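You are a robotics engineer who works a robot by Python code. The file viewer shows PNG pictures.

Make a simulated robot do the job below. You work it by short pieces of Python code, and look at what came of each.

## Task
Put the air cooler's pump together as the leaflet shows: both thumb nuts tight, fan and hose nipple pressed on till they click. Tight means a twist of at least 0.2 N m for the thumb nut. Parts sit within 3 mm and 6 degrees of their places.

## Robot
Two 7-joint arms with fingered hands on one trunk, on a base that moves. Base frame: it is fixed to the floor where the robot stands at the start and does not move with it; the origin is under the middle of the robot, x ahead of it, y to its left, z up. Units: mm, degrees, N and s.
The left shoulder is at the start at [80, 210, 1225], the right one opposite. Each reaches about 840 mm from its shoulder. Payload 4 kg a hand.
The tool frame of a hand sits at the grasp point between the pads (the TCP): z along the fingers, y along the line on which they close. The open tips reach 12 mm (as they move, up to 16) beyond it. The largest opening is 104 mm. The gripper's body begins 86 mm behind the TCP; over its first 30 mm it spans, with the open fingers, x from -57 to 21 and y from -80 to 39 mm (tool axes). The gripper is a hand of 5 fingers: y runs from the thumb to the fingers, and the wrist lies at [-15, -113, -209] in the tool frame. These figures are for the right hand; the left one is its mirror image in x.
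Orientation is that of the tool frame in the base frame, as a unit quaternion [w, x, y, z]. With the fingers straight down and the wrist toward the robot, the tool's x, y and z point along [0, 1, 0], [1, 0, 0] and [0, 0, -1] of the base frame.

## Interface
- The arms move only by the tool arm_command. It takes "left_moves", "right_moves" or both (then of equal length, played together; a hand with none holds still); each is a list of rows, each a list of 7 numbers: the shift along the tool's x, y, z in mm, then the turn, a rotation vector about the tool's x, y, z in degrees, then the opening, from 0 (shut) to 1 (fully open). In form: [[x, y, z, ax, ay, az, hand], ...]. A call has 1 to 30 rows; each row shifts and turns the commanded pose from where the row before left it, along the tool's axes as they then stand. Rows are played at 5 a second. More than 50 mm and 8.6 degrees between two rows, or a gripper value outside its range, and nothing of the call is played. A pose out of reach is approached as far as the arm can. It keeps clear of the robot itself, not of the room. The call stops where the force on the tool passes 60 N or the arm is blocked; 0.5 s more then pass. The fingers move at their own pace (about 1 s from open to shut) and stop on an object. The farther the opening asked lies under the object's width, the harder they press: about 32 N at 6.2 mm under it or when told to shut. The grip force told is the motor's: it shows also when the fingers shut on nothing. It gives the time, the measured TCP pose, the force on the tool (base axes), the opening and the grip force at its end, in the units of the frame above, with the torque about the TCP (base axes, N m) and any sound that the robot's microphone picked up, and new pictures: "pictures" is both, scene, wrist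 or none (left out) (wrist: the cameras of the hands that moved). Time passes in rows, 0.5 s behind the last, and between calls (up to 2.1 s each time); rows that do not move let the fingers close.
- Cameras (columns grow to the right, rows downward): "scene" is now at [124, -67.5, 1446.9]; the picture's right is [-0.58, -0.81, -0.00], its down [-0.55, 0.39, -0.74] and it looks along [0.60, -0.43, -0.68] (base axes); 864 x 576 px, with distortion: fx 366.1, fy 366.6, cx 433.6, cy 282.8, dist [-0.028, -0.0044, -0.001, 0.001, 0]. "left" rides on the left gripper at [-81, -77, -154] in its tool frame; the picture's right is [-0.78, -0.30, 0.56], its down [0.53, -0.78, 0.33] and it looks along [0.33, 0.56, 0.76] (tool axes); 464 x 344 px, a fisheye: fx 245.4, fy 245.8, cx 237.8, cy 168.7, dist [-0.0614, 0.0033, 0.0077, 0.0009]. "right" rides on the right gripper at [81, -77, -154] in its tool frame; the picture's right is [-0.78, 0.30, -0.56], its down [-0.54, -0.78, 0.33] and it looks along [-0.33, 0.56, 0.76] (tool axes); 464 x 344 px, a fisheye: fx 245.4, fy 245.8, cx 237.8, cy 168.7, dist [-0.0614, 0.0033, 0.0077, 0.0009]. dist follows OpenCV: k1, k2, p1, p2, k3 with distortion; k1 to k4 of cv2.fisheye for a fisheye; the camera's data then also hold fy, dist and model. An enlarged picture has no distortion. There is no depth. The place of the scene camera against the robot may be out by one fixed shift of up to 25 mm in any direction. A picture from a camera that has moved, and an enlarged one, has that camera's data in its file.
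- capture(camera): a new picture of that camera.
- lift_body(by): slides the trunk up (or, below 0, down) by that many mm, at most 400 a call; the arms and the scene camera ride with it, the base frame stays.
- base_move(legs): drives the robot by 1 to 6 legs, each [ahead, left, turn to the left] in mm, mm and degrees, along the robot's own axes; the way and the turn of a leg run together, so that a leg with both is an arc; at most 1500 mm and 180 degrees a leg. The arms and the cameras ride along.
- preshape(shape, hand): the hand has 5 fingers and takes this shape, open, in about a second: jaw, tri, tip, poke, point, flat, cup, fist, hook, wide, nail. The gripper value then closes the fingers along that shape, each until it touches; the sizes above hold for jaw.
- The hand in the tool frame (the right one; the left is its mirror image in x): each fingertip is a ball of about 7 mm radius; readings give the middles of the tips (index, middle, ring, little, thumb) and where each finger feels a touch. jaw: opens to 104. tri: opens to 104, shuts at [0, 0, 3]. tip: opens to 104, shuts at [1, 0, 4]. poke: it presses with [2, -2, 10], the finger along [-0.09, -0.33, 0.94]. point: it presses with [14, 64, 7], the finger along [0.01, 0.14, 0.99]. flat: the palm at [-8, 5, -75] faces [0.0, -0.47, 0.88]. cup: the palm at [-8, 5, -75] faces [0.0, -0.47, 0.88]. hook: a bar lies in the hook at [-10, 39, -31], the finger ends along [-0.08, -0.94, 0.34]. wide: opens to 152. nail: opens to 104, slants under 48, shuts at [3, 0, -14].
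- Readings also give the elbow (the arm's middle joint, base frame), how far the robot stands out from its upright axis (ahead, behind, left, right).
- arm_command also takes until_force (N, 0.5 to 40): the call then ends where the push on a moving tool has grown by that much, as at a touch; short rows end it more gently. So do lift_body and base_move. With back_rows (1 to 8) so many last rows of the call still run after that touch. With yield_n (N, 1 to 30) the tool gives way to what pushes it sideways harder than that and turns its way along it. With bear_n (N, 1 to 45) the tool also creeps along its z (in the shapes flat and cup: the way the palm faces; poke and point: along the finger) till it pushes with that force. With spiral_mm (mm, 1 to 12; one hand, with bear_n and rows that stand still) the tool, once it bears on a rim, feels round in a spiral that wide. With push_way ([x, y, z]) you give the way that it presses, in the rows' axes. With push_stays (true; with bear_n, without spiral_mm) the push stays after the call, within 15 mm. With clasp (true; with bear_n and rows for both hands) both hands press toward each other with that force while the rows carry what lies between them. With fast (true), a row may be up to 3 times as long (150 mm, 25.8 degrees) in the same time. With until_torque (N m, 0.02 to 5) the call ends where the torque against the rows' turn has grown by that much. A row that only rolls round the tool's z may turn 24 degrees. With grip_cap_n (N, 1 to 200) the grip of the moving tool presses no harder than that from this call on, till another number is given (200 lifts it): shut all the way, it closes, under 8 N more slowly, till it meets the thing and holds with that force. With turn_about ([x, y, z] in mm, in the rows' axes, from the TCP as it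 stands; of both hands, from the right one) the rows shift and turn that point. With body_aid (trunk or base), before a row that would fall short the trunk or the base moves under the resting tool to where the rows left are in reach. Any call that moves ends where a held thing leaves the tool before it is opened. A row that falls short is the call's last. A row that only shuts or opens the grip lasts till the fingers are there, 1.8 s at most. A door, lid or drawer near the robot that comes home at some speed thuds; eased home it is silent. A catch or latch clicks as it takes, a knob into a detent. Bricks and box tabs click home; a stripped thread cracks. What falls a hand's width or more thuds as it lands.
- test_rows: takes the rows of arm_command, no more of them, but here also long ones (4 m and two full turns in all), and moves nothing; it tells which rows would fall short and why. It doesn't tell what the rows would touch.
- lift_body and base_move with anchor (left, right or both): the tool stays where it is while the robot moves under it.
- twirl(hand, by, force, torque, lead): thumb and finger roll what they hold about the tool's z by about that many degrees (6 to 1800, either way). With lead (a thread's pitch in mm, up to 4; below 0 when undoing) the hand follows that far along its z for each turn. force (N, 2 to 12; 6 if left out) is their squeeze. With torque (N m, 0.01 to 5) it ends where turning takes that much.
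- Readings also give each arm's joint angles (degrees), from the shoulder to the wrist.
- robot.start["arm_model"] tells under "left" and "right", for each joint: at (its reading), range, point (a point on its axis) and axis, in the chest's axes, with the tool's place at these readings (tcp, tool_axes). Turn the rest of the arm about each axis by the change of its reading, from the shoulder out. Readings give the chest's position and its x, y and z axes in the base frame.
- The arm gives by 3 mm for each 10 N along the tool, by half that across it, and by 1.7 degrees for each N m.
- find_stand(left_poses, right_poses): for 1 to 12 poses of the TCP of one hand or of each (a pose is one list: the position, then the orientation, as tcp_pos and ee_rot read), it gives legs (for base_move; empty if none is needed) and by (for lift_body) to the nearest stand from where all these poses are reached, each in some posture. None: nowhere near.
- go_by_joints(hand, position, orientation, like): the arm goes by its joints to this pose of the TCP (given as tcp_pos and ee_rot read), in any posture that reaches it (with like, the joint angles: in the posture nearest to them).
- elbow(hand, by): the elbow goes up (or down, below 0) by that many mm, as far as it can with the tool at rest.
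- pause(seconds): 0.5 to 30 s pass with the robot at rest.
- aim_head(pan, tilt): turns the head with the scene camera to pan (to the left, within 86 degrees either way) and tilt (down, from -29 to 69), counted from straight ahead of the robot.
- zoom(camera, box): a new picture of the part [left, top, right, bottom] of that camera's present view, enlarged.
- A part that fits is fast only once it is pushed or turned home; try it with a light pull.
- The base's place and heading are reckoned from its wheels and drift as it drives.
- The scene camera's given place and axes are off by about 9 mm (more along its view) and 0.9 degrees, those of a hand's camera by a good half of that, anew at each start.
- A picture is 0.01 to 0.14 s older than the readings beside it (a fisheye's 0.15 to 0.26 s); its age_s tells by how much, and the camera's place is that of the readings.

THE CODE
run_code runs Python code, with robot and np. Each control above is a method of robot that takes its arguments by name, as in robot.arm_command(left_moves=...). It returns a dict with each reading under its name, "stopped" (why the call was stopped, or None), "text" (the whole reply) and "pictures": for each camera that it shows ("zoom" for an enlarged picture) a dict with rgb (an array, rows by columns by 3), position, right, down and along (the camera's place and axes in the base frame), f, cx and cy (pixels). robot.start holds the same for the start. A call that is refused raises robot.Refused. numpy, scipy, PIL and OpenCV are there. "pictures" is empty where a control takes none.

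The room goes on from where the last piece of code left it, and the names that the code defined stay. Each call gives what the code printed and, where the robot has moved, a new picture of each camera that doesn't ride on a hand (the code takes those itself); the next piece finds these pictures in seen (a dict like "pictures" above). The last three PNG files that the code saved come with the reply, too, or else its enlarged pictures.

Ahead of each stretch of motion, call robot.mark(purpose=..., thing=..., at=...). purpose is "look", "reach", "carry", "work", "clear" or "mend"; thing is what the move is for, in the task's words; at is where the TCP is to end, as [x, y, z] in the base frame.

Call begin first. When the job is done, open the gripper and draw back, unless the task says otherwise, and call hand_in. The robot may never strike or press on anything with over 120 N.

Request:
begin()

```text
The code runs in /workdir/runs/start0.
time: 0.0
left_tcp_pos: [604.4, -60.0, 1169.5]
left_ee_rot: [-0.001, 0.707, 0.707, 0.0]
left_contact_force: [0.0, -0.3, 0.0]
left_moment: [0.0, -0.01, -0.01]
left_opening: 103.7
left_gripper_force: 0.1
left_shape: jaw
left_fingertips: [[-5.8, 57.8, 3.5], [10.6, 59.6, 4.3], [28.1, 59.4, -0.1], [43.2, 57.1, -18.9], [0.2, -58.8, 2.4]]
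left_joint angles: [-23.5, 79.8, -16.1, 58.5, -2.3, -105.1, 29.8]
left_elbow: [348.0, 97.6, 1152.2]
right_tcp_pos: [351.5, -494.3, 1185.4]
right_ee_rot: [-0.001, 0.707, 0.707, 0.0]
right_contact_force: [-0.6, -0.7, 0.0]
right_moment: [0.06, 0.0, 0.0]
right_opening: 103.9
right_gripper_force: 0.1
right_shape: jaw
right_fingertips: [[6.0, 57.8, 2.5], [-10.9, 58.4, 3.8], [-28.1, 59.1, 0.4], [-43.0, 57.3, -19.3], [-0.1, -58.9, 1.9]]
right_joint angles: [84.0, 74.5, -26.4, 94.9, 74.7, -115.4, -7.0]
right_elbow: [102.4, -494.1, 1123.1]
trunk travel left (down, up): [-600.0, 240.0]
robot x, y, heading: [1.9, 2.4, 0.2]
stands out: [681.0, 270.0, 293.0, 557.0]
chest position: [3.1, -2.6, 1224.9]
chest axes: [[1.0, 0.0, -0.0024], [0.0, 1.0, 0.0019], [0.0024, -0.0019, 1.0]]
head pan, tilt: [-35.6, 42.3]
at 0 s; pictures: scene
```

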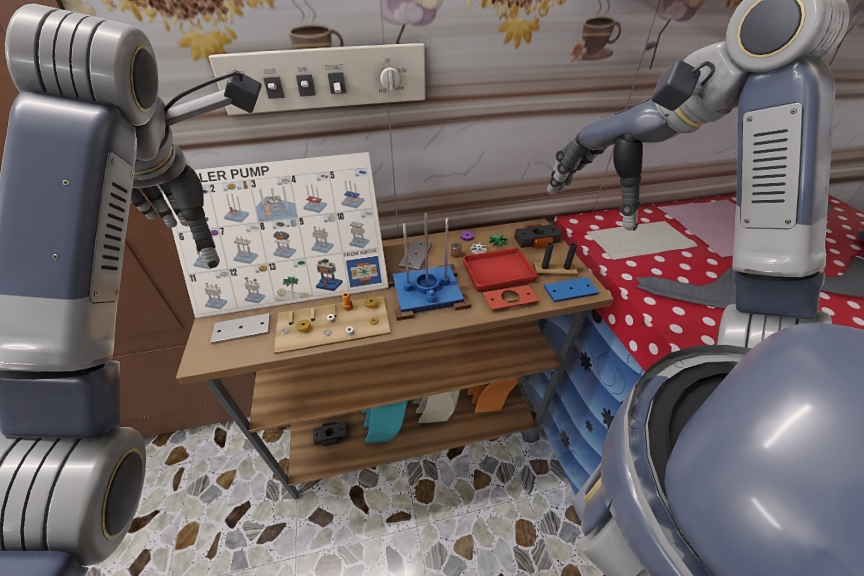

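```python
from PIL import Image
import json
print(robot.start.keys())
p=robot.start['pictures']['scene']
print({k:v for k,v in p.items() if k!='rgb'})
z=robot.zoom(camera='scene',box=[170,145,400,320])
print(z.keys()); 
q=z['pictures']['zoom']; print({k:v for k,v in q.items() if k!='rgb'}, q['rgb'].shape)
Image.fromarray(q['rgb']).save('leaf.png')
z=robot.zoom(camera='scene',box=[380,195,620,335])
Image.fromarray(z['pictures']['zoom']['rgb']).save('p1.png')
z=robot.zoom(camera='scene',box=[200,270,410,370])
Image.fromarray(z['pictures']['zoom']['rgb']).save('p2.png')
print(robot.start['arm_model'])
```

```text
dict_keys(['stopped', 'text', 'time', 'left_tcp_pos', 'left_ee_rot', 'left_contact_force', 'left_moment', 'left_opening', 'left_gripper_force', 'left_shape', 'left_fingertips', 'left_joint angles', 'left_elbow', 'right_tcp_pos', 'right_ee_rot', 'right_contact_force', 'right_moment', 'right_opening', 'right_gripper_force', 'right_shape', 'right_fingertips', 'right_joint angles', 'right_elbow', 'trunk travel left (down, up)', 'robot x, y, heading', 'stands out', 'chest position', 'chest axes', 'head pan, tilt', 'pictures', 'arm_model'])
{'position': array([ 124. ,  -67.5, 1446.9]), 'right': array([-5.825e-01, -8.128e-01, -1.000e-04]), 'down': array([-0.5492,  0.3937, -0.7371]), 'along': array([ 0.5992, -0.4293, -0.6757]), 'f': 366.1, 'cx': 433.6, 'cy': 282.8, 'fy': 366.6, 'dist': array([-0.028 , -0.0044, -0.001 ,  0.001 ,  0.    ]), 'model': 'radial', 'age_s': 0.033}
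dict_keys(['stopped', 'text', '3.23 times; it has an f, cx and cy of its own', 'pictures'])
{'position': array([ 124. ,  -67.5, 1446.9]), 'right': array([-5.825e-01, -8.128e-01, -1.000e-04]), 'down': array([-0.5492,  0.3937, -0.7371]), 'along': array([ 0.5992, -0.4293, -0.6757]), 'f': 1181.5, 'cx': 921.6, 'cy': 453.2, 'age_s': 0.033} (576, 864, 3)
{'left': {'at': [-23.46, 79.77, -16.11, 58.49, -2.34, -105.11, 29.83], 'range': [[-107.0, 107.0], [-66.0, 124.0], [-147.0, 147.0], [2.0, 147.0], [-164.0, 164.0], [-115.0, 115.0], [-172.0, 172.0]], 'point': [[76.8, 212.5, 69.9], [77.0, 212.3, -0.1], [158.3, 177.0, -15.8], [347.1, 101.1, -71.4], [381.0, 58.5, 10.1], [484.9, -39.1, 156.1], [527.3, -39.2, 100.3]], 'axis': [[-0.0024, 0.0019, 1.0], [-0.3982, -0.9173, 0.0008], [-0.9032, 0.3922, 0.1747], [-0.4271, -0.8622, -0.2724], [-0.5093, 0.4783, -0.7154], [-0.3962, -0.8683, -0.2985], [-0.6048, 0.0022, 0.7964]], 'slides': [False, False, False, False, False, False, False], 'tcp': [599.2, -54.6, -52.7], 'tool_axes': [[0.0, 1.0, -0.0028], [1.0, 0.0, 0.0037], [0.0037, -0.0028, -1.0]]}, 'right': {'at': [83.98, 74.47, -26.41, 94.92, 74.66, -115.38, -6.96], 'range': [[-107.0, 107.0], [-66.0, 124.0], [-147.0, 147.0], [2.0, 147.0], [-164.0, 164.0], [-115.0, 115.0], [-172.0, 172.0]], 'point': [[76.8, -207.5, 70.7], [77.0, -207.7, 0.7], [86.2, -294.0, -23.2], [98.2, -491.5, -96.3], [139.0, -482.3, -7.6], [231.8, -504.2, 172.7], [274.2, -504.4, 117.0]], 'axis': [[0.0024, -0.0019, -1.0], [-0.9945, -0.1049, -0.0022], [0.1017, -0.9587, -0.2657], [-0.8793, -0.2115, 0.4267], [0.4549, -0.1072, 0.8841], [-0.0964, -0.9928, -0.0708], [0.6049, -0.002, -0.7963]], 'slides': [False, False, False, False, False, False, False], 'tcp': [346.1, -489.7, -36.1], 'tool_axes': [[-0.0001, 1.0, -0.0026], [1.0, 0.0001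, 0.0039], [0.0039, -0.0026, -1.0]]}}
at 0 s; pictures: leaf.png, p1.png, p2.png
```

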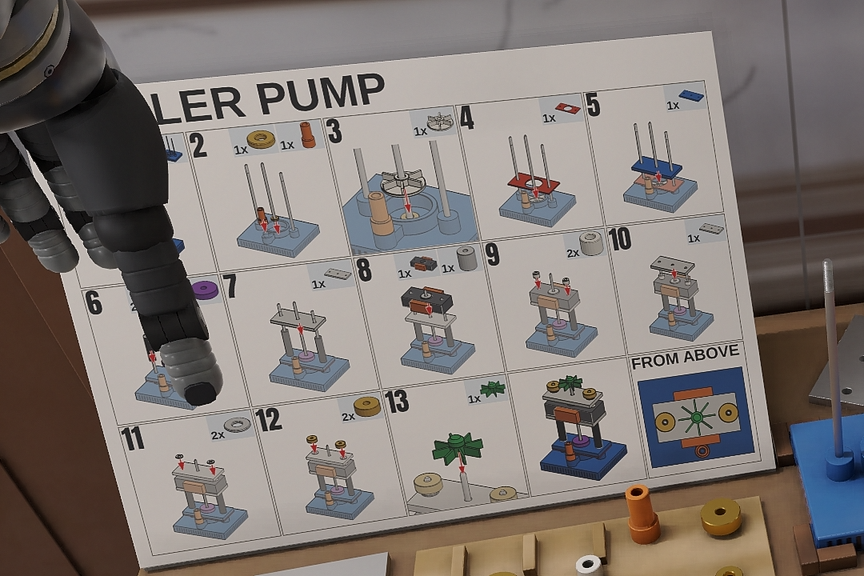

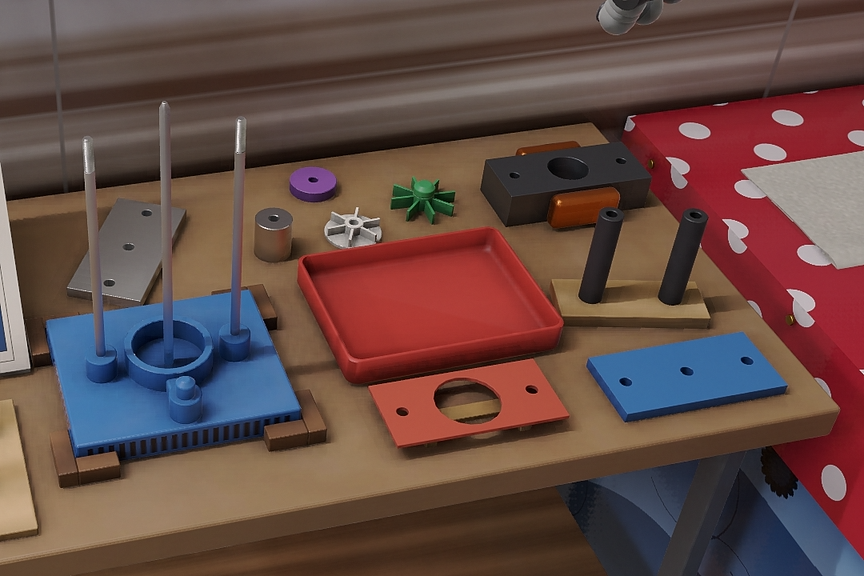

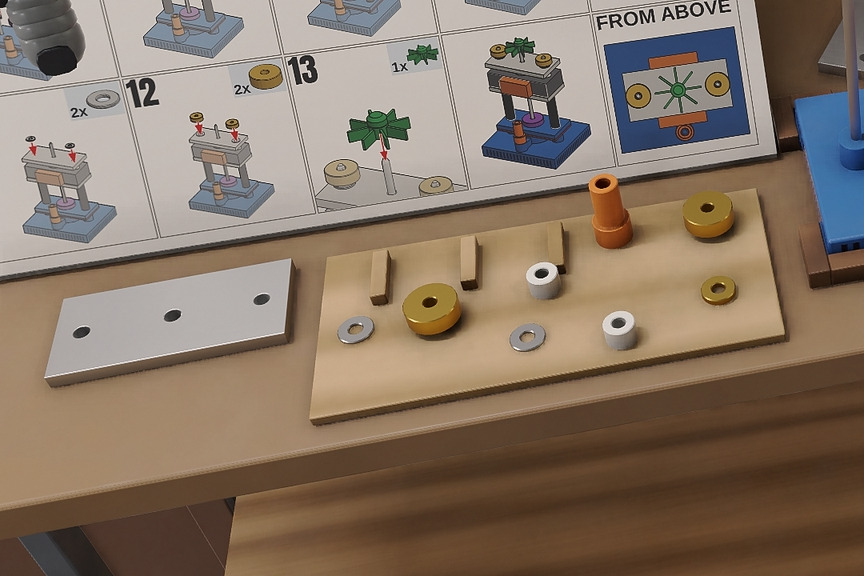

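```python
def save(rgb,name,s=1):
    im=Image.fromarray(rgb)
    if s!=1: im=im.resize((int(im.width*s),int(im.height*s)),Image.LANCZOS)
    im.save(name)
def Z(box,name,cam='scene'):
    z=robot.zoom(camera=cam,box=box)['pictures']['zoom']
    if name: save(z['rgb'],name)
    return z
z1=Z([205,165,305,232],'a.png')
z2=Z([285,158,385,225],'b.png')
L=robot.capture(camera='left')['pictures']['left']; R=robot.capture(camera='right')['pictures']['right']
save(np.hstack([L['rgb'],R['rgb']]),'c.png',2)
```

```text
at 0 s; pictures: a.png, b.png, c.png
```

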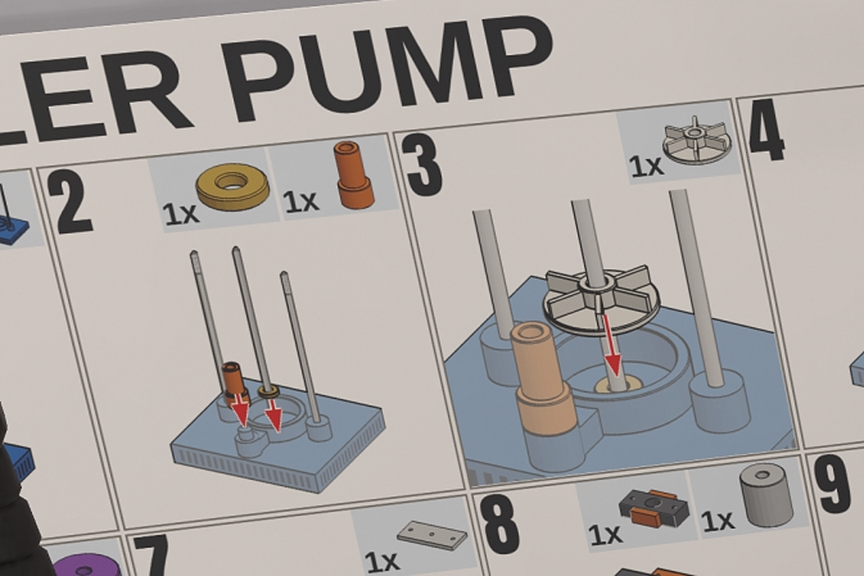

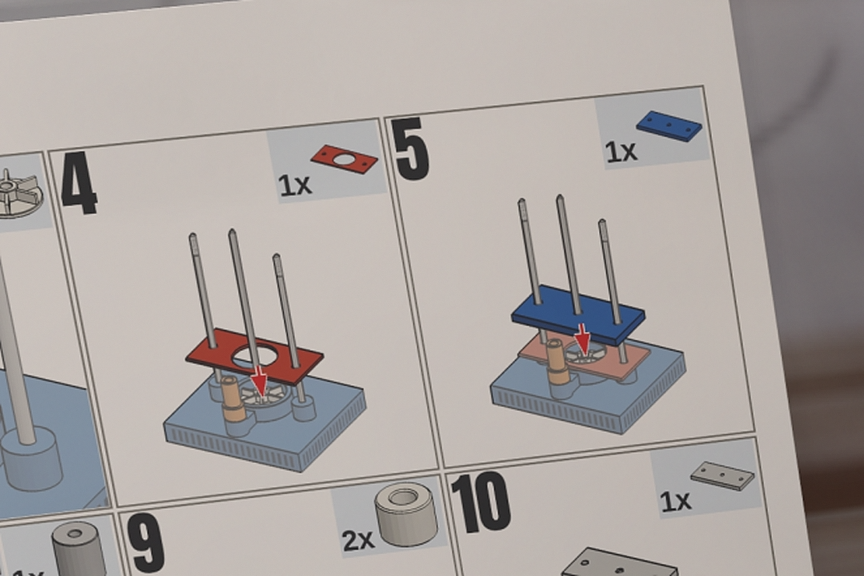

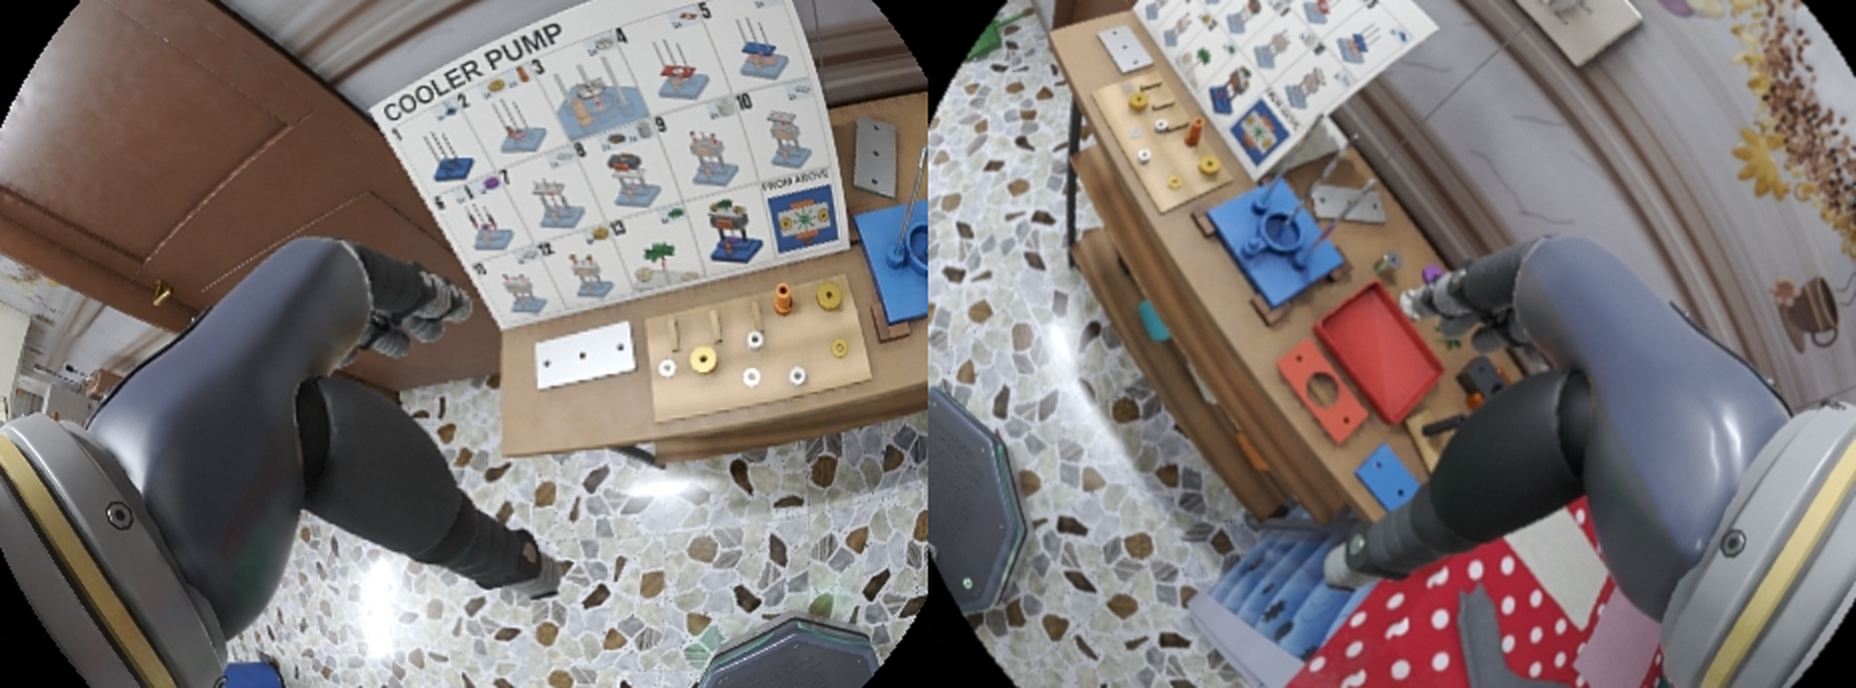

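```python
z1=Z([190,208,300,281],'a.png')
z2=Z([283,200,383,267],'b.png')
z2=Z([270,240,390,320],'c.png')
```

```text
at 0 s; pictures: a.png, b.png, c.png
```

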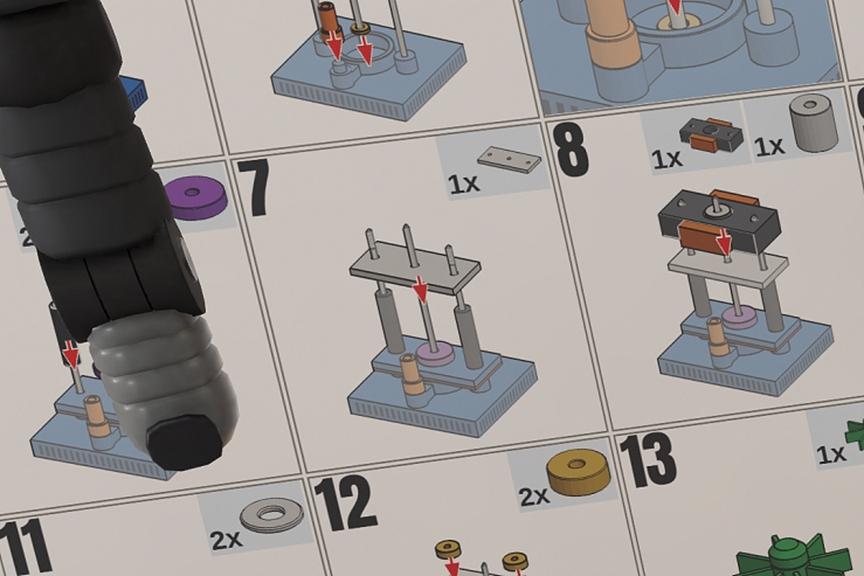

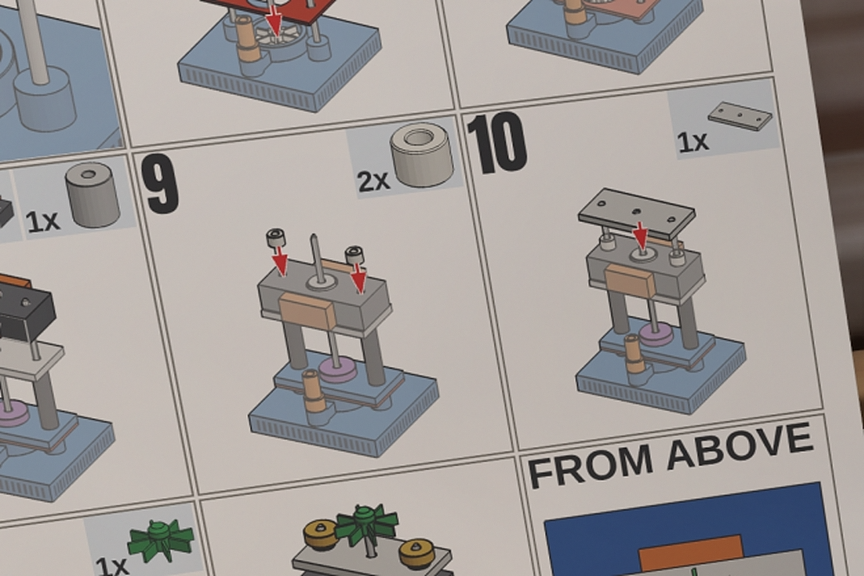

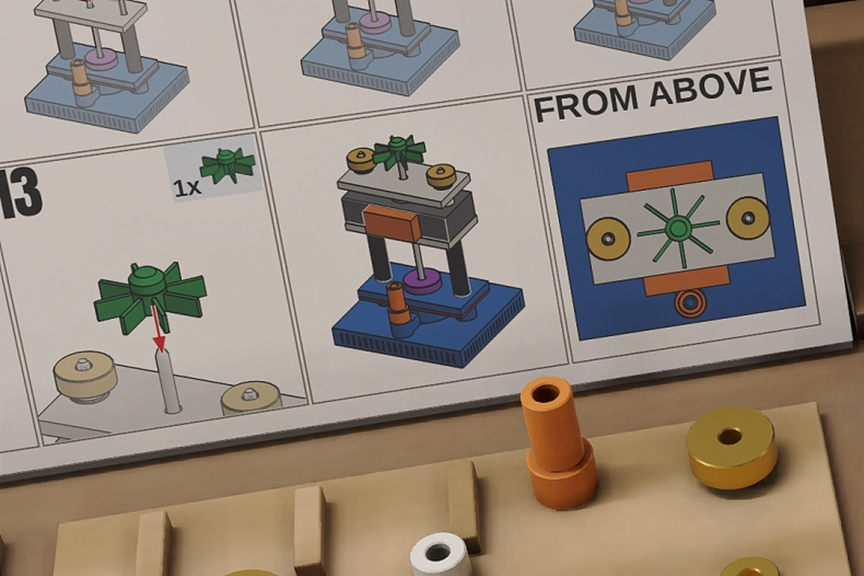

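```python
z1=Z([190,45,290,135],'a.png','left')
z2=Z([385,205,475,325],'b.png')
z2=Z([450,215,570,295],'c.png')
```

```text
at 0 s; pictures: a.png, b.png, c.png
```

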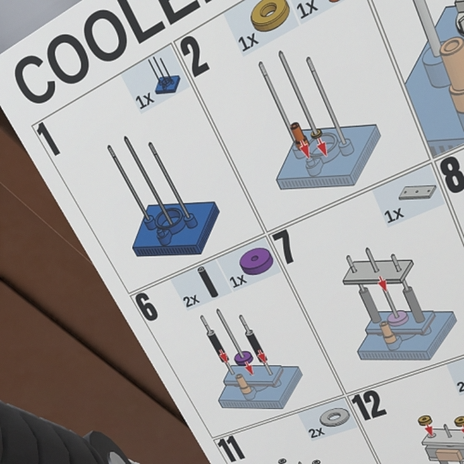

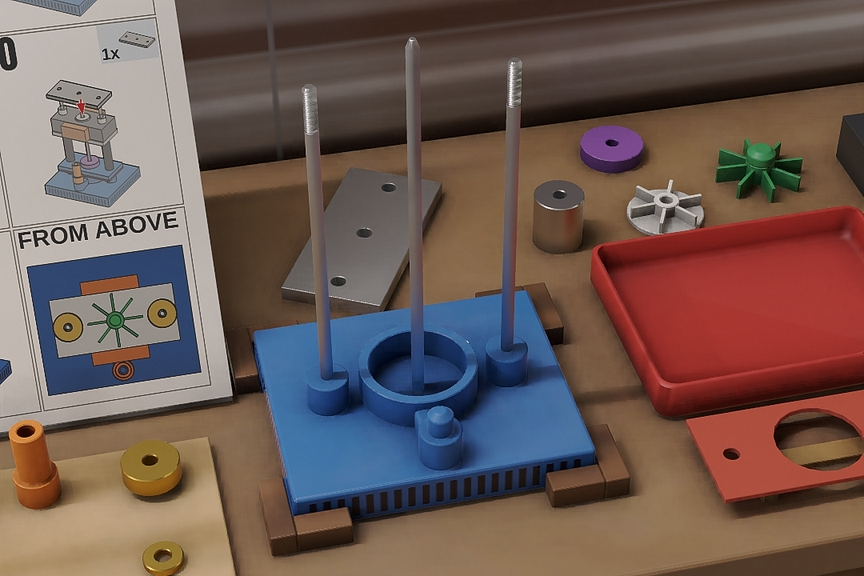

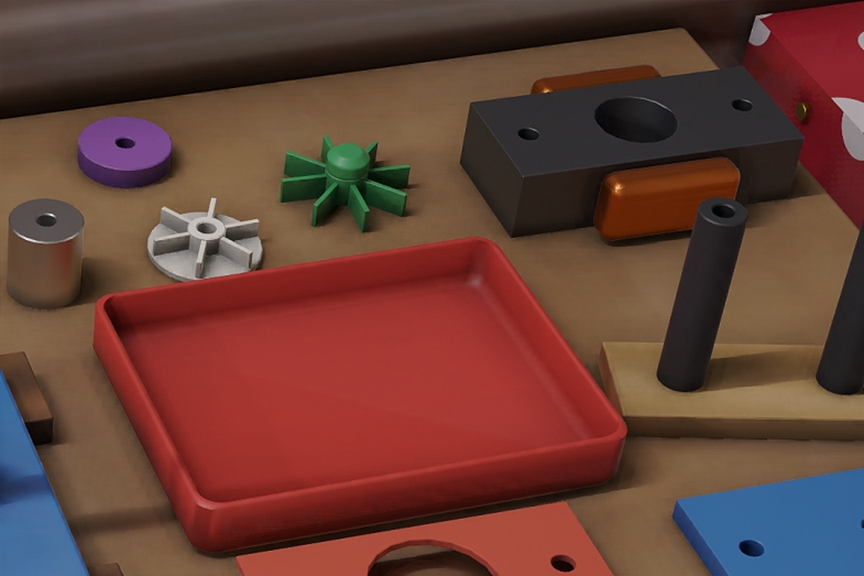

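```python
import cv2, pickle
from scipy.spatial.transform import Rotation as Rot
np.set_printoptions(precision=2,suppress=True,linewidth=160)
def camR(p): return np.array([p['right'],p['down'],p['along']]).T
def ray(p,u,v):
    if p.get('model') is None or 'dist' not in p:
        d=np.array([(u-p['cx'])/p['f'],(v-p['cy'])/p.get('fy',p['f']),1.])
    else:
        K=np.array([[p['f'],0,p['cx']],[0,p['fy'],p['cy']],[0,0,1.]])
        pt=np.array([[[u,v]]],float)
        if p['model']=='radial': x=cv2.undistortPoints(pt,K,np.array(p['dist']))[0,0]
        else: x=cv2.fisheye.undistortPoints(pt,K,np.array(p['dist']))[0,0]
        d=np.array([x[0],x[1],1.])
    d=camR(p)@d
    return np.array(p['position'],float),d/np.linalg.norm(d)
def proj(p,X):
    X=np.atleast_2d(np.array(X,float)); c=(X-p['position'])@np.linalg.inv(camR(p)).T
    if 'dist' not in p:
        uv=np.c_[c[:,0]/c[:,2]*p['f']+p['cx'],c[:,1]/c[:,2]*p.get('fy',p['f'])+p['cy']]
    else:
        K=np.array([[p['f'],0,p['cx']],[0,p['fy'],p['cy']],[0,0,1.]])
        if p['model']=='radial': uv=cv2.projectPoints(c,np.zeros(3),np.zeros(3),K,np.array(p['dist']))[0][:,0]
        else: uv=cv2.fisheye.projectPoints(c[None],np.zeros(3),np.zeros(3),K,np.array(p['dist']))[0][0]
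    return uv
def onz(p,u,v,z):
    o,d=ray(p,u,v); return o+d*(z-o[2])/d[2]
def tri(obs):
    A=np.zeros((3,3));b=np.zeros(3);rs=[]
    for p,u,v in obs:
        o,d=ray(p,u,v);M=np.eye(3)-np.outer(d,d);A+=M;b+=M@o;rs.append((o,M))
    X=np.linalg.solve(A,b)
    return X,[round(float(np.linalg.norm(M@(X-o))),1) for o,M in rs]
S0=robot.start['pictures']['scene']
print({k:v for k,v in L.items() if k!='rgb'})
zl=Z([260,120,464,240],None,'left'); zr=Z([60,40,300,270],None,'right')
print({k:v for k,v in zl.items() if k!='rgb'})
save(zl['rgb'],'a.png',2); save(zr['rgb'],'b.png',2)
```

```text
{'position': array([ 529.8, -139.9, 1323.2]), 'right': array([-0.3 , -0.77, -0.56]), 'down': array([-0.78,  0.54, -0.33]), 'along': array([ 0.56,  0.33, -0.76]), 'f': 245.4, 'cx': 237.8, 'cy': 168.7, 'fy': 245.8, 'dist': array([-0.06,  0.  ,  0.01,  0.  ]), 'model': 'fisheye', 'age_s': 0.18}
{'position': array([ 529.8, -139.9, 1323.2]), 'right': array([-0.3 , -0.77, -0.56]), 'down': array([-0.78,  0.54, -0.33]), 'along': array([ 0.56,  0.33, -0.76]), 'f': 319.1, 'cx': -29.3, 'cy': 205.5, 'age_s': 0.18}
at 0 s; pictures: a.png, b.png
```

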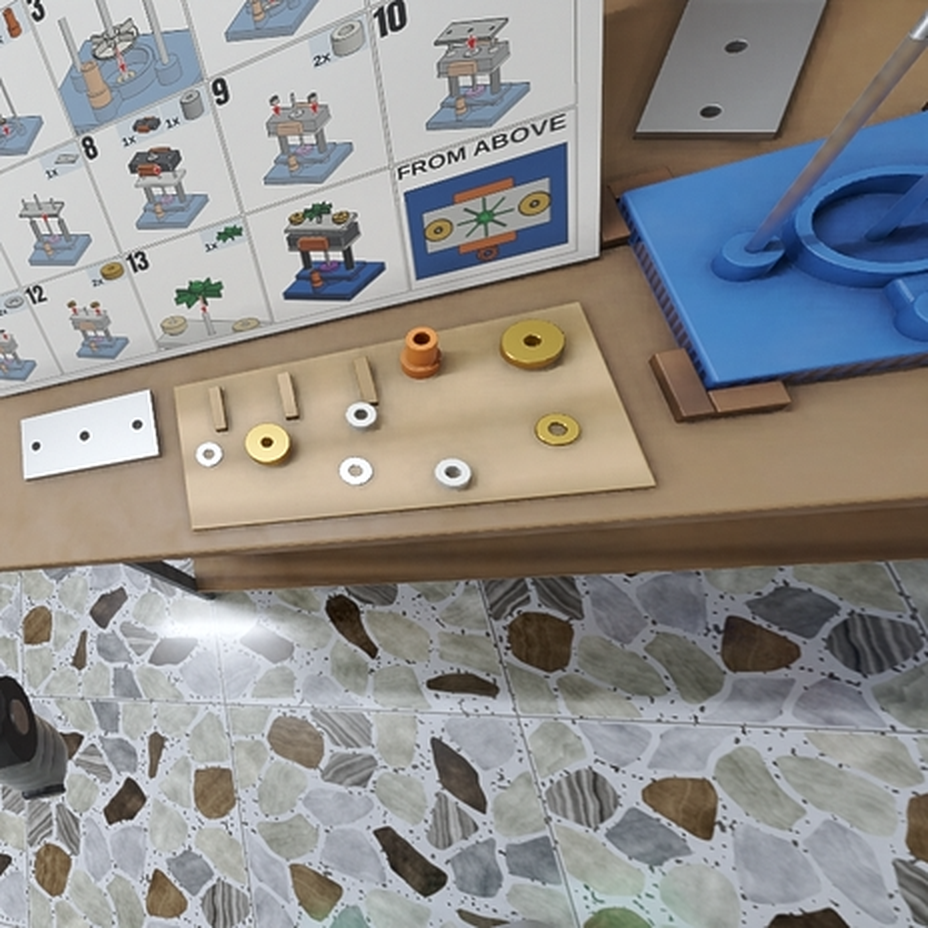

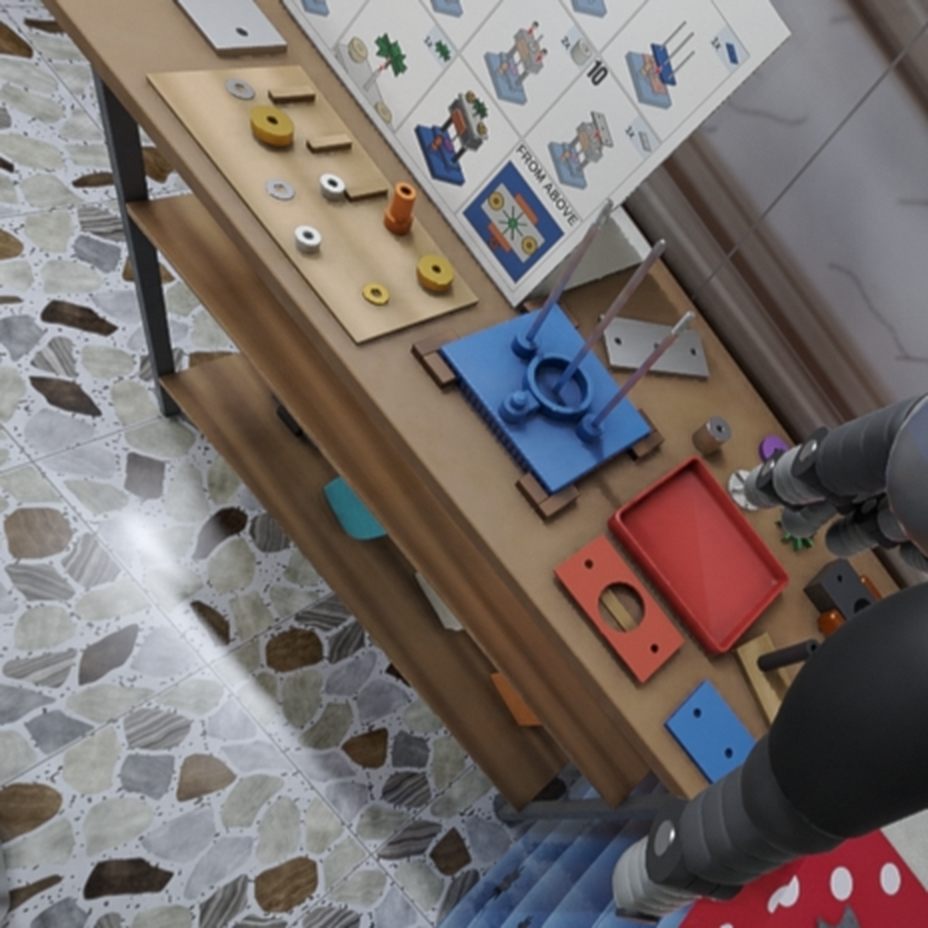

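```python
s2=Z([200,270,410,370],None); s1=Z([380,195,620,335],None)
def h(p,U,V,s=2): return (p,(U+.5)/s-.5,(V+.5)/s-.5)
P={
'nipple':[(s2,604,183),h(zl,421,336),h(zr,405,190)],
'nutR':[(s2,707,207),h(zl,532,341),h(zr,435,267)],
'nutL':[(s2,429,302),h(zl,266,442),h(zr,272,121)],
'thrust':[(s2,718,288),h(zl,557,428),h(zr,375,292)],
'spA':[(s2,541,273),h(zl,360,414),h(zr,332,184)],
'spB':[(s2,619,323),h(zl,452,472),h(zr,308,236)],
'wA':[(s2,355,329),h(zl,208,454),h(zr,240,89)],
'wB':[(s2,527,336),h(zl,356,470),h(zr,280,188)],
'plAr':[(s2,262,299),h(zl,137,425),h(zr,242,32)],
'plBn':[(s1,108,283),h(zl,710,111),h(zr,618,341)],
'rodL':[(s1,87,138),h(zr,609,201)],
'rodC':[(s1,164,102),h(zr,662,241)],
'rodR':[(s1,241,118),h(zr,690,314)],
'gasL':[(s1,402,411),h(zr,588,564)],
'gasR':[(s1,531,389),h(zr,654,648)],
'rotor':[(s1,273,216),h(zr,719,428)],
'covL':[(s1,625,381),h(zr,697,712)],
}
for k,o in P.items():
    X,r=tri(o); print(k,X,r, tri(o[1:])[0] if len(o)>2 else '')
for nm,uv in dict(fl=(178,378),fr=(612,298),br=(546,218)).items():
    print(nm,onz(S0,*uv,840))
```

```text
nipple [ 685.97 -246.89  902.86] [7.1, 7.1, 0.1] [ 681.51 -250.67  910.17]
nutR [ 661.1  -291.09  879.23] [6.7, 6.3, 0.5] [ 657.62 -294.09  885.83]
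nutL [ 687.02 -145.98  873.67] [8.1, 8.0, 1.0] [ 680.6  -152.54  884.12]
thrust [ 616.51 -271.69  867.47] [6.7, 6.7, 0.3] [ 613.5  -274.91  874.83]
spA [ 673.57 -200.66  872.56] [7.7, 7.4, 0.4] [ 668.55 -205.6   880.96]
spB [ 619.19 -217.9   873.31] [7.0, 6.8, 0.7] [ 615.65 -222.15  881.23]
wA [ 704.8  -110.07  860.25] [8.2, 8.4, 1.7] [ 697.05 -117.98  872.8 ]
wB [ 646.75 -179.28  864.12] [8.0, 7.9, 1.3] [ 641.76 -184.97  874.57]
plAr [753.82 -77.41 859.51] [8.3, 8.7, 2.3] [743.28 -87.01 874.2 ]
plBn [ 731.21 -437.72  866.05] [6.7, 5.6, 1.7] [ 728.11 -439.88  870.13]
rodL [ 656.24 -378.17 1042.81] [1.7, 1.7] 
rodC [ 638.34 -418.12 1059.97] [2.1, 2.1] 
rodR [ 619.5  -457.63 1044.74] [2.3, 2.3] 
gasL [ 516.84 -510.86  866.61] [0.7, 0.7] 
gasR [ 482.4  -588.68  869.13] [0.5, 0.5] 
rotor [ 709.54 -560.33  878.3 ] [1.9, 1.9] 
covL [ 454.14 -644.81  867.07] [0.2, 0.2] 
fl [728.99 109.79 840.  ]
fr [ 373.65 -764.08  840.  ]
br [ 699.77 -901.42  840.  ]
at 0 s; pictures: 017_zoom.png, 018_zoom.png
```

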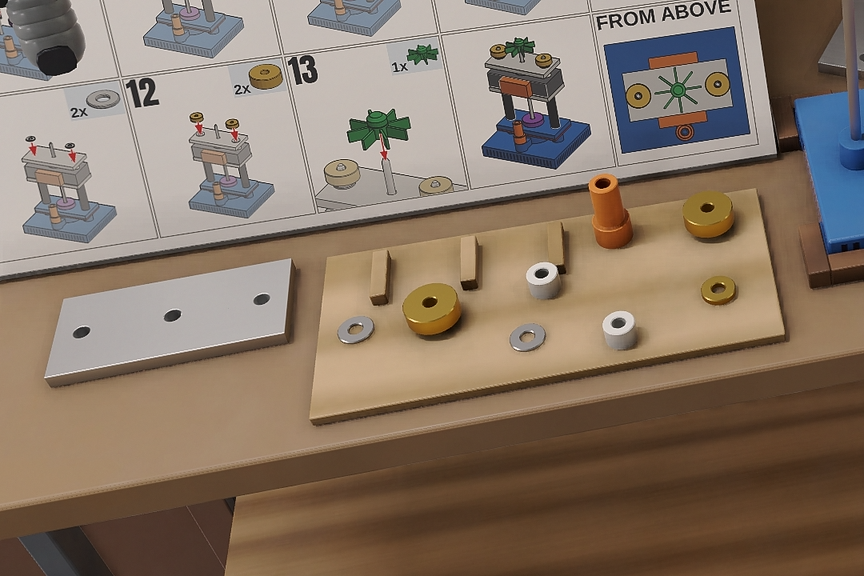

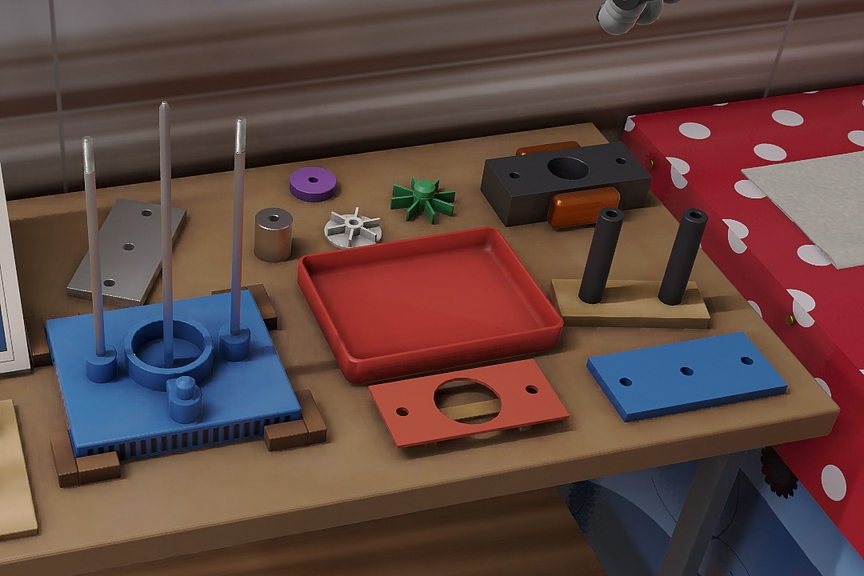

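```python
zt=860
fl=onz(S0,178,378,zt); fr=onz(S0,612,297,zt); br=onz(S0,547,218,zt)
print(fl,fr,br)
l_=(fl-fr)/np.linalg.norm(fl-fr); a_=np.array([l_[1],-l_[0],0]); print(np.degrees(np.arctan2(a_[1],a_[0])))
def T(X): return np.array([X@a_,X@l_,X[2]])
print('fl',T(fl),'fr',T(fr),'br',T(br))
for k,o in P.items(): print(k,T(tri(o)[0]))
for k,(u,v,z) in dict(slinger=(313,180,868),imp=(353,222,870),fan=(424,186,878),stator=(568,166,885),tubeL=(611,214,935),tubeR=(694,214,935),cover=(686,371,866),plB=(128,246,865),stub=(184,382,905),tray1=(300,260,878),tray2=(560,322,878)).items(): print(k,T(onz(s1,u,v,z)))
print('plA',T(onz(s2,172,315,865)))
for k,uv in dict(leafBL=(193,318),leafBR=(388,287)).items(): print(k,T(onz(S0,*uv,zt)))
print('leaf TR',T(tri([(S0,369,153),h(zr,790,37)])[0]))
print('floor legs',T(onz(S0,295,497,0)),T(onz(S0,540,440,0)), 'bed',T(onz(S0,575,490,0)))
print('switch', T(tri([(S0,425,100),(R,(1578-928)/2,66/2)])[0]),T(tri([(S0,424,43),(R,(1642-928)/2,20/2)])[0]))
AM=robot.start['arm_model']
def fk(hand,q,full=False):
    m=AM[hand]; Rm=np.eye(3); t=np.zeros(3); pts=[];axs=[]
    for i in range(7):
        ax=np.array(m['axis'][i]); ax=ax/np.linalg.norm(ax); p=np.array(m['point'][i])
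        pts.append(Rm@p+t); axs.append(Rm@ax)
        Ri=Rot.from_rotvec(ax*np.radians(q[i]-m['at'][i])).as_matrix()
        t=Rm@(p-Ri@p)+t; Rm=Rm@Ri
    X=Rm@np.array(m['tcp'])+t; A=Rm@np.array(m['tool_axes']).T
    return (X,A,np.array(pts),np.array(axs)) if full else (X,A)
for hnd in AM:
    pts=np.array(AM[hnd]['point']); print(np.linalg.norm(pts[3]-pts[1]),np.linalg.norm(pts[5]-pts[3]))
```

```text
[709.06 103.95 860.  ] [ 367.37 -743.96  860.  ] [ 679.08 -876.35  860.  ]
-21.948174364100257
fl [618.81 361.44 860.  ] fr [ 618.81 -552.72  860.  ] br [ 957.41 -559.02  860.  ]
nipple [728.53  27.4  902.86]
nutR [721.99 -22.9  879.23]
nutL [691.79 121.38 873.67]
thrust [673.38 -21.56 867.47]
spA [699.75  65.64 872.56]
spB [655.76  29.33 873.31]
wA [694.85 161.34 860.25]
wB [666.88  75.45 864.12]
plAr [728.12 209.95 859.51]
plBn [ 841.82 -132.69  866.05]
rodL [ 750.03 -105.48 1042.81]
rodC [ 748.35 -149.23 1059.97]
rodR [ 745.64 -192.91 1044.74]
gasL [ 670.32 -280.65  866.61]
gasR [ 667.47 -365.71  869.13]
rotor [ 867.55 -254.51  878.3 ]
covL [ 662.23 -428.34  867.07]
slinger [ 920.43 -301.1   868.  ]
imp [ 860.18 -312.47  870.  ]
fan [ 879.99 -374.25  878.  ]
stator [ 869.55 -484.27  885.  ]
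tubeL [ 747.43 -445.65  935.  ]
tubeR [ 734.6  -498.33  935.  ]
cover [ 662.57 -471.68  866.  ]
plB [ 877.53 -148.14  865.  ]
stub [ 689.76 -145.01  905.  ]
tray1 [ 817.24 -258.3   878.  ]
tray2 [ 714.03 -405.43  878.  ]
plA [719.49 259.46 865.  ]
leafBL [775.8  368.51 860.  ]
leafBR [773.49 -60.24 860.  ]
leaf TR [ 944.28  -63.96 1109.97]
floor legs [681.48 367.68   0.  ] [ 668.21 -582.88    0.  ] bed [ 464.91 -625.66    0.  ]
switch [ 987.25 -202.52 1199.93] [ 998.65 -203.9  1304.8 ]
300.6711492644414 300.6678067236331
300.6673909821283 300.61811322673157
at 0 s; pictures: none, as the robot has not moved
```

```python
from scipy.optimize import least_squares
def Rdown(yaw,tilt_y=0,tilt_x=0):
    # tool axes as columns; yaw = heading of tool y (deg, to the left)
    c,s=np.cos(np.radians(yaw)),np.sin(np.radians(yaw))
    y=np.array([c,s,0]);z=np.array([0,0,-1.]);x=np.cross(y,z)
    return np.c_[x,y,z]@Rot.from_rotvec([0,np.radians(tilt_y),0]).as_matrix()@Rot.from_rotvec([np.radians(tilt_x),0,0]).as_matrix()
def ik(hand,X,A,q0=None,w=0.02):
    rg=np.array(AM[hand]['range']); mid=rg.mean(1); half=(rg[:,1]-rg[:,0])/2
    if q0 is None: q0=np.array([20,70,-20,90,30,-90,0.])*(np.array([1,1,1,1,1,1,1]))
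    def f(q):
        x,a=fk(hand,q)
        return np.r_[x-X,np.degrees(Rot.from_matrix(a@A.T).as_rotvec())*5,w*((q-mid)/half)**4*50]
    r=least_squares(f,np.clip(q0,rg[:,0]+1,rg[:,1]-1),bounds=(rg[:,0],rg[:,1]))
    x,a,pts,_=fk(hand,r.x,True)
    return r.x,np.linalg.norm(r.fun[:6]),pts[3]
poses={'left':[((673,-22,867),-20),((728,27,890),-20),((695,161,865),-20),((719,259,865),0),((748,-149,1070),-45),((748,-149,1070),0),((748,-193,1050),-45),((700,-149,920),-60)],
'right':[((860,-312,865),20),((669,-323,867),0),((662,-472,865),0),((735,-498,920),20),((920,-301,865),20),((877,-148,865),80),((870,-484,875),0),((748,-149,1070),45),((748,-149,1070),0),((748,-105,1050),45)]}
for a0,l0,lift in [(270,-149,0),(270,-149,100),(220,-149,50),(270,-149,180)]:
    print('stand',a0,l0,lift)
    for hnd in poses:
        for (p,yaw) in poses[hnd]:
            X=np.array([p[0]-a0,p[1]-l0,p[2]-1225-lift])
            q,e,el=ik(hnd,X,Rdown(yaw))
            print('  ',hnd,p,yaw,np.round(q),round(e,1),np.round(el))
```

```text
stand 270 -149 0
   left (673, -22, 867) -20 [-37.  -3.  28. 119.   8. -80.  -9.] 0.0 [  45.  225. -299.]
   left (728, 27, 890) -20 [ 68.  43. -90. 111.  35. -70.  17.] 0.0 [ 135.  410. -219.]
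   left (695, 161, 865) -20 [ 59.  10. -31. 107.  31. -88. -41.] 0.0 [  88.  249. -298.]
   left (719, 259, 865) 0 [ 58.  18. -23.  97.  27. -82. -30.] 0.0 [ 111.  280. -291.]
   left (748, -149, 1070) -45 [ 28.  85. -75. 100.  72. -73.  26.] 0.0 [332. 369. -29.]
   left (748, -149, 1070) 0 [ 16.  98. -86. 101.  62. -89.  84.] 0.0 [356. 315.  42.]
   left (748, -193, 1050) -45 [ 20.  83. -77.  96.  66. -71.  30.] 0.0 [350. 333. -39.]
   left (700, -149, 920) -60 [ 36.  57. -85. 103.  56. -65.   3.] 0.0 [ 269.  373. -166.]
   right (860, -312, 865) 20 [ 41.  49. -70.  79.  40. -60.   9.] 0.0 [ 233. -366. -202.]
   right (669, -323, 867) 0 [ 39.  -9. -40. 122.  -5. -78.  -1.] 0.0 [  22. -180. -294.]
   right (662, -472, 865) 0 [-22.  -1.  55. 116.  20. -84. -29.] 0.0 [  57. -199. -299.]
   right (735, -498, 920) 20 [ 75.  36. -55.  99.  50. -84. -25.] 0.0 [ 106. -374. -248.]
   right (920, -301, 865) 20 [ 28.  55. -63.  61.  44. -56.   4.] 0.0 [ 280. -337. -179.]
   right (877, -148, 865) 80 [  7.  63. -59.  38.  83. -66. -63.] 0.0 [ 337. -255. -143.]
   right (870, -484, 875) 0 [ 53.  49. -62.  74.  39. -62.   7.] 0.0 [ 196. -396. -202.]
   right (748, -149, 1070) 45 [ 29.  85. -75. 100.  72. -72.  25.] 0.0 [ 329. -369.  -29.]
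   right (748, -149, 1070) 0 [ 17.  98. -85. 101.  62. -89.  84.] 0.0 [ 355. -315.   42.]
   right (748, -105, 1050) 45 [ 21.  83. -77.  96.  67. -71.  30.] 0.0 [ 348. -332.  -38.]
stand 270 -149 100
   left (673, -22, 867) -20 [-28. -10.  17. 104.   9. -58. -10.] 0.0 [  10.  241. -292.]
   left (728, 27, 890) -20 [ 31.   2. -28.  99.  15. -66. -24.] 0.0 [  66.  216. -301.]
   left (695, 161, 865) -20 [ 38.   2.  -7.  93.  30. -73. -54.] 0.0 [  70.  209. -301.]
   left (719, 259, 865) 0 [ 43.  11.  -4.  85.  25. -67. -43.] 0.0 [ 104.  238. -299.]
   left (748, -149, 1070) -45 [ 30.  70. -83. 100.  57. -66.  24.] 0.0 [ 312.  370. -103.]
   left (748, -149, 1070) 0 [ 16.  86. -97. 101.  48. -83.  90.] 0.0 [359. 314. -18.]
   left (748, -193, 1050) -45 [ 21.  67. -82.  95.  51. -66.  28.] 0.0 [ 326.  331. -120.]
   left (700, -149, 920) -60 [ 37.  29. -76.  94.  40. -65. -19.] 0.0 [ 179.  312. -265.]
   right (860, -312, 865) 20 [ 31.  33. -52.  66.  30. -51.  -7.] 0.0 [ 200. -302. -257.]
   right (669, -323, 867) 0 [  2. -14.  -6. 107.  -4. -56.   4.] 0.0 [ -12. -207. -286.]
   right (662, -472, 865) 0 [-28. -13.  51. 102.  25. -59. -25.] 0.0 [   0. -231. -289.]
   right (735, -498, 920) 20 [ 58.  17. -29.  89.  35. -79. -46.] 0.0 [ 108. -275. -291.]
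   right (920, -301, 865) 20 [ 19.  44. -47.  47.  36. -45.  -9.] 0.0 [ 260. -286. -224.]
   right (877, -148, 865) 80 [ -6.  58. -33.  15.  69. -61. -82.] 0.0 [ 324. -194. -170.]
   right (870, -484, 875) 0 [ 40.  34. -39.  61.  26. -53.  -9.] 0.0 [ 188. -319. -256.]
   right (748, -149, 1070) 45 [ 31.  70. -83. 100.  57. -65.  23.] 0.0 [ 309. -369. -103.]
   right (748, -149, 1070) 0 [ 17.  86. -97. 101.  48. -82.  89.] 0.0 [ 357. -314.  -18.]
   right (748, -105, 1050) 45 [ 22.  66. -82.  95.  51. -65.  27.] 0.0 [ 323. -330. -120.]
stand 220 -149 50
   left (673, -22, 867) -20 [ 32.   3. -41. 103.   9. -70. -12.] 0.0 [  72.  224. -301.]
   left (728, 27, 890) -20 [ 53.  26. -65.  96.  26. -69.  -3.] 0.0 [ 137.  319. -275.]
   left (695, 161, 865) -20 [ 54.  15. -32.  92.  32. -76. -40.] 0.0 [ 105.  266. -295.]
   left (719, 259, 865) 0 [ 50.  21. -21.  83.  25. -70. -30.] 0.0 [ 131.  287. -286.]
   left (748, -149, 1070) -45 [ 25.  78. -77.  89.  67. -67.  17.] 0.0 [333. 355. -67.]
   left (748, -149, 1070) 0 [ 15.  90. -89.  91.  54. -82.  78.] 0.0 [361. 311.  -1.]
   left (748, -193, 1050) -45 [ 18.  75. -77.  85.  62. -66.  20.] 0.0 [347. 319. -79.]
   left (700, -149, 920) -60 [ 30.  48. -77.  88.  54. -62. -11.] 0.0 [ 257.  340. -204.]
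   right (860, -312, 865) 20 [ 28.  47. -57.  59.  39. -52.  -2.] 0.0 [ 257. -321. -212.]
   right (669, -323, 867) 0 [ 22.  -1. -26. 106.  -3. -69.   4.] 0.0 [  53. -207. -299.]
   right (662, -472, 865) 0 [ 38.   4. -11. 102.  17. -72. -27.] 0.0 [  75. -211. -300.]
   right (735, -498, 920) 20 [ 65.  36. -52.  85.  47. -74. -29.] 0.0 [ 134. -364. -250.]
   right (920, -301, 865) 20 [ 13.  56. -47.  36.  44. -46. -11.] 0.0 [ 308. -278. -179.]
   right (877, -148, 865) 80 [ -9.  70. -38.   2.  77. -62. -86.] 13.8 [ 352. -177. -117.]
   right (870, -484, 875) 0 [ 40.  50. -53.  53.  37. -52.  -0.] 0.0 [ 236. -362. -203.]
   right (748, -149, 1070) 45 [ 26.  78. -77.  89.  68. -67.  16.] 0.0 [ 331. -354.  -66.]
   right (748, -149, 1070) 0 [ 16.  90. -89.  92.  54. -82.  78.] 0.0 [ 360. -311.   -1.]
   right (748, -105, 1050) 45 [ 19.  75. -77.  85.  62. -66.  20.] 0.0 [ 345. -318.  -79.]
stand 270 -149 180
   left (673, -22, 867) -20 [-13. -10.   4.  89.  10. -43. -16.] 0.0 [   7.  227. -292.]
   left (728, 27, 890) -20 [-18.  -0.  21.  85.  18. -52. -30.] 0.0 [  56.  211. -300.]
   left (695, 161, 865) -20 [ 31.   2.   0.  79.  33. -60. -63.] 0.0 [  69.  206. -301.]
   left (719, 259, 865) 0 [ 35.  10.   5.  70.  28. -54. -52.] 0.0 [ 107.  230. -299.]
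   left (748, -149, 1070) -45 [ 31.  50. -80.  95.  42. -65.  13.] 0.0 [ 263.  345. -195.]
   left (748, -149, 1070) 0 [-62.  26.  36.  96. -29. -82.  19.] 0.0 [ 121.  105. -277.]
   left (748, -193, 1050) -45 [ 21.  46. -76.  90.  36. -64.  16.] 0.0 [ 270.  306. -211.]
   left (700, -149, 920) -60 [ 29.  15. -60.  82.  34. -58. -36.] 0.0 [ 128.  260. -293.]
   right (860, -312, 865) 20 [ 20.  29. -38.  49.  29. -38. -18.] 0.0 [ 199. -266. -268.]
   right (669, -323, 867) 0 [ -4. -13.  -1.  91.  -5. -41.   7.] 0.0 [ -11. -215. -287.]
   right (662, -472, 865) 0 [ -1.  -9.  29.  87.  27. -48. -38.] 0.0 [  14. -200. -293.]
   right (735, -498, 920) 20 [ 47.  13. -16.  77.  34. -68. -57.] 0.0 [ 107. -247. -296.]
   right (920, -301, 865) 20 [  7.  43. -30.  25.  38. -31. -25.] 0.0 [ 268. -243. -228.]
   right (877, -148, 865) 80 [-10.  57. -37.   2.  81. -50. -95.] 23.9 [ 318. -178. -177.]
   right (870, -484, 875) 0 [ 30.  32. -23.  45.  25. -40. -21.] 0.0 [ 199. -286. -263.]
   right (748, -149, 1070) 45 [ 31.  50. -80.  96.  42. -65.  13.] 0.0 [ 260. -343. -195.]
   right (748, -149, 1070) 0 [-62.  25.  36.  97. -29. -82.  19.] 0.0 [ 120. -103. -278.]
   right (748, -105, 1050) 45 [ 22.  46. -76.  90.  36. -64.  15.] 0.0 [ 267. -304. -211.]
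at 0 s; pictures: none, as the robot has not moved
```

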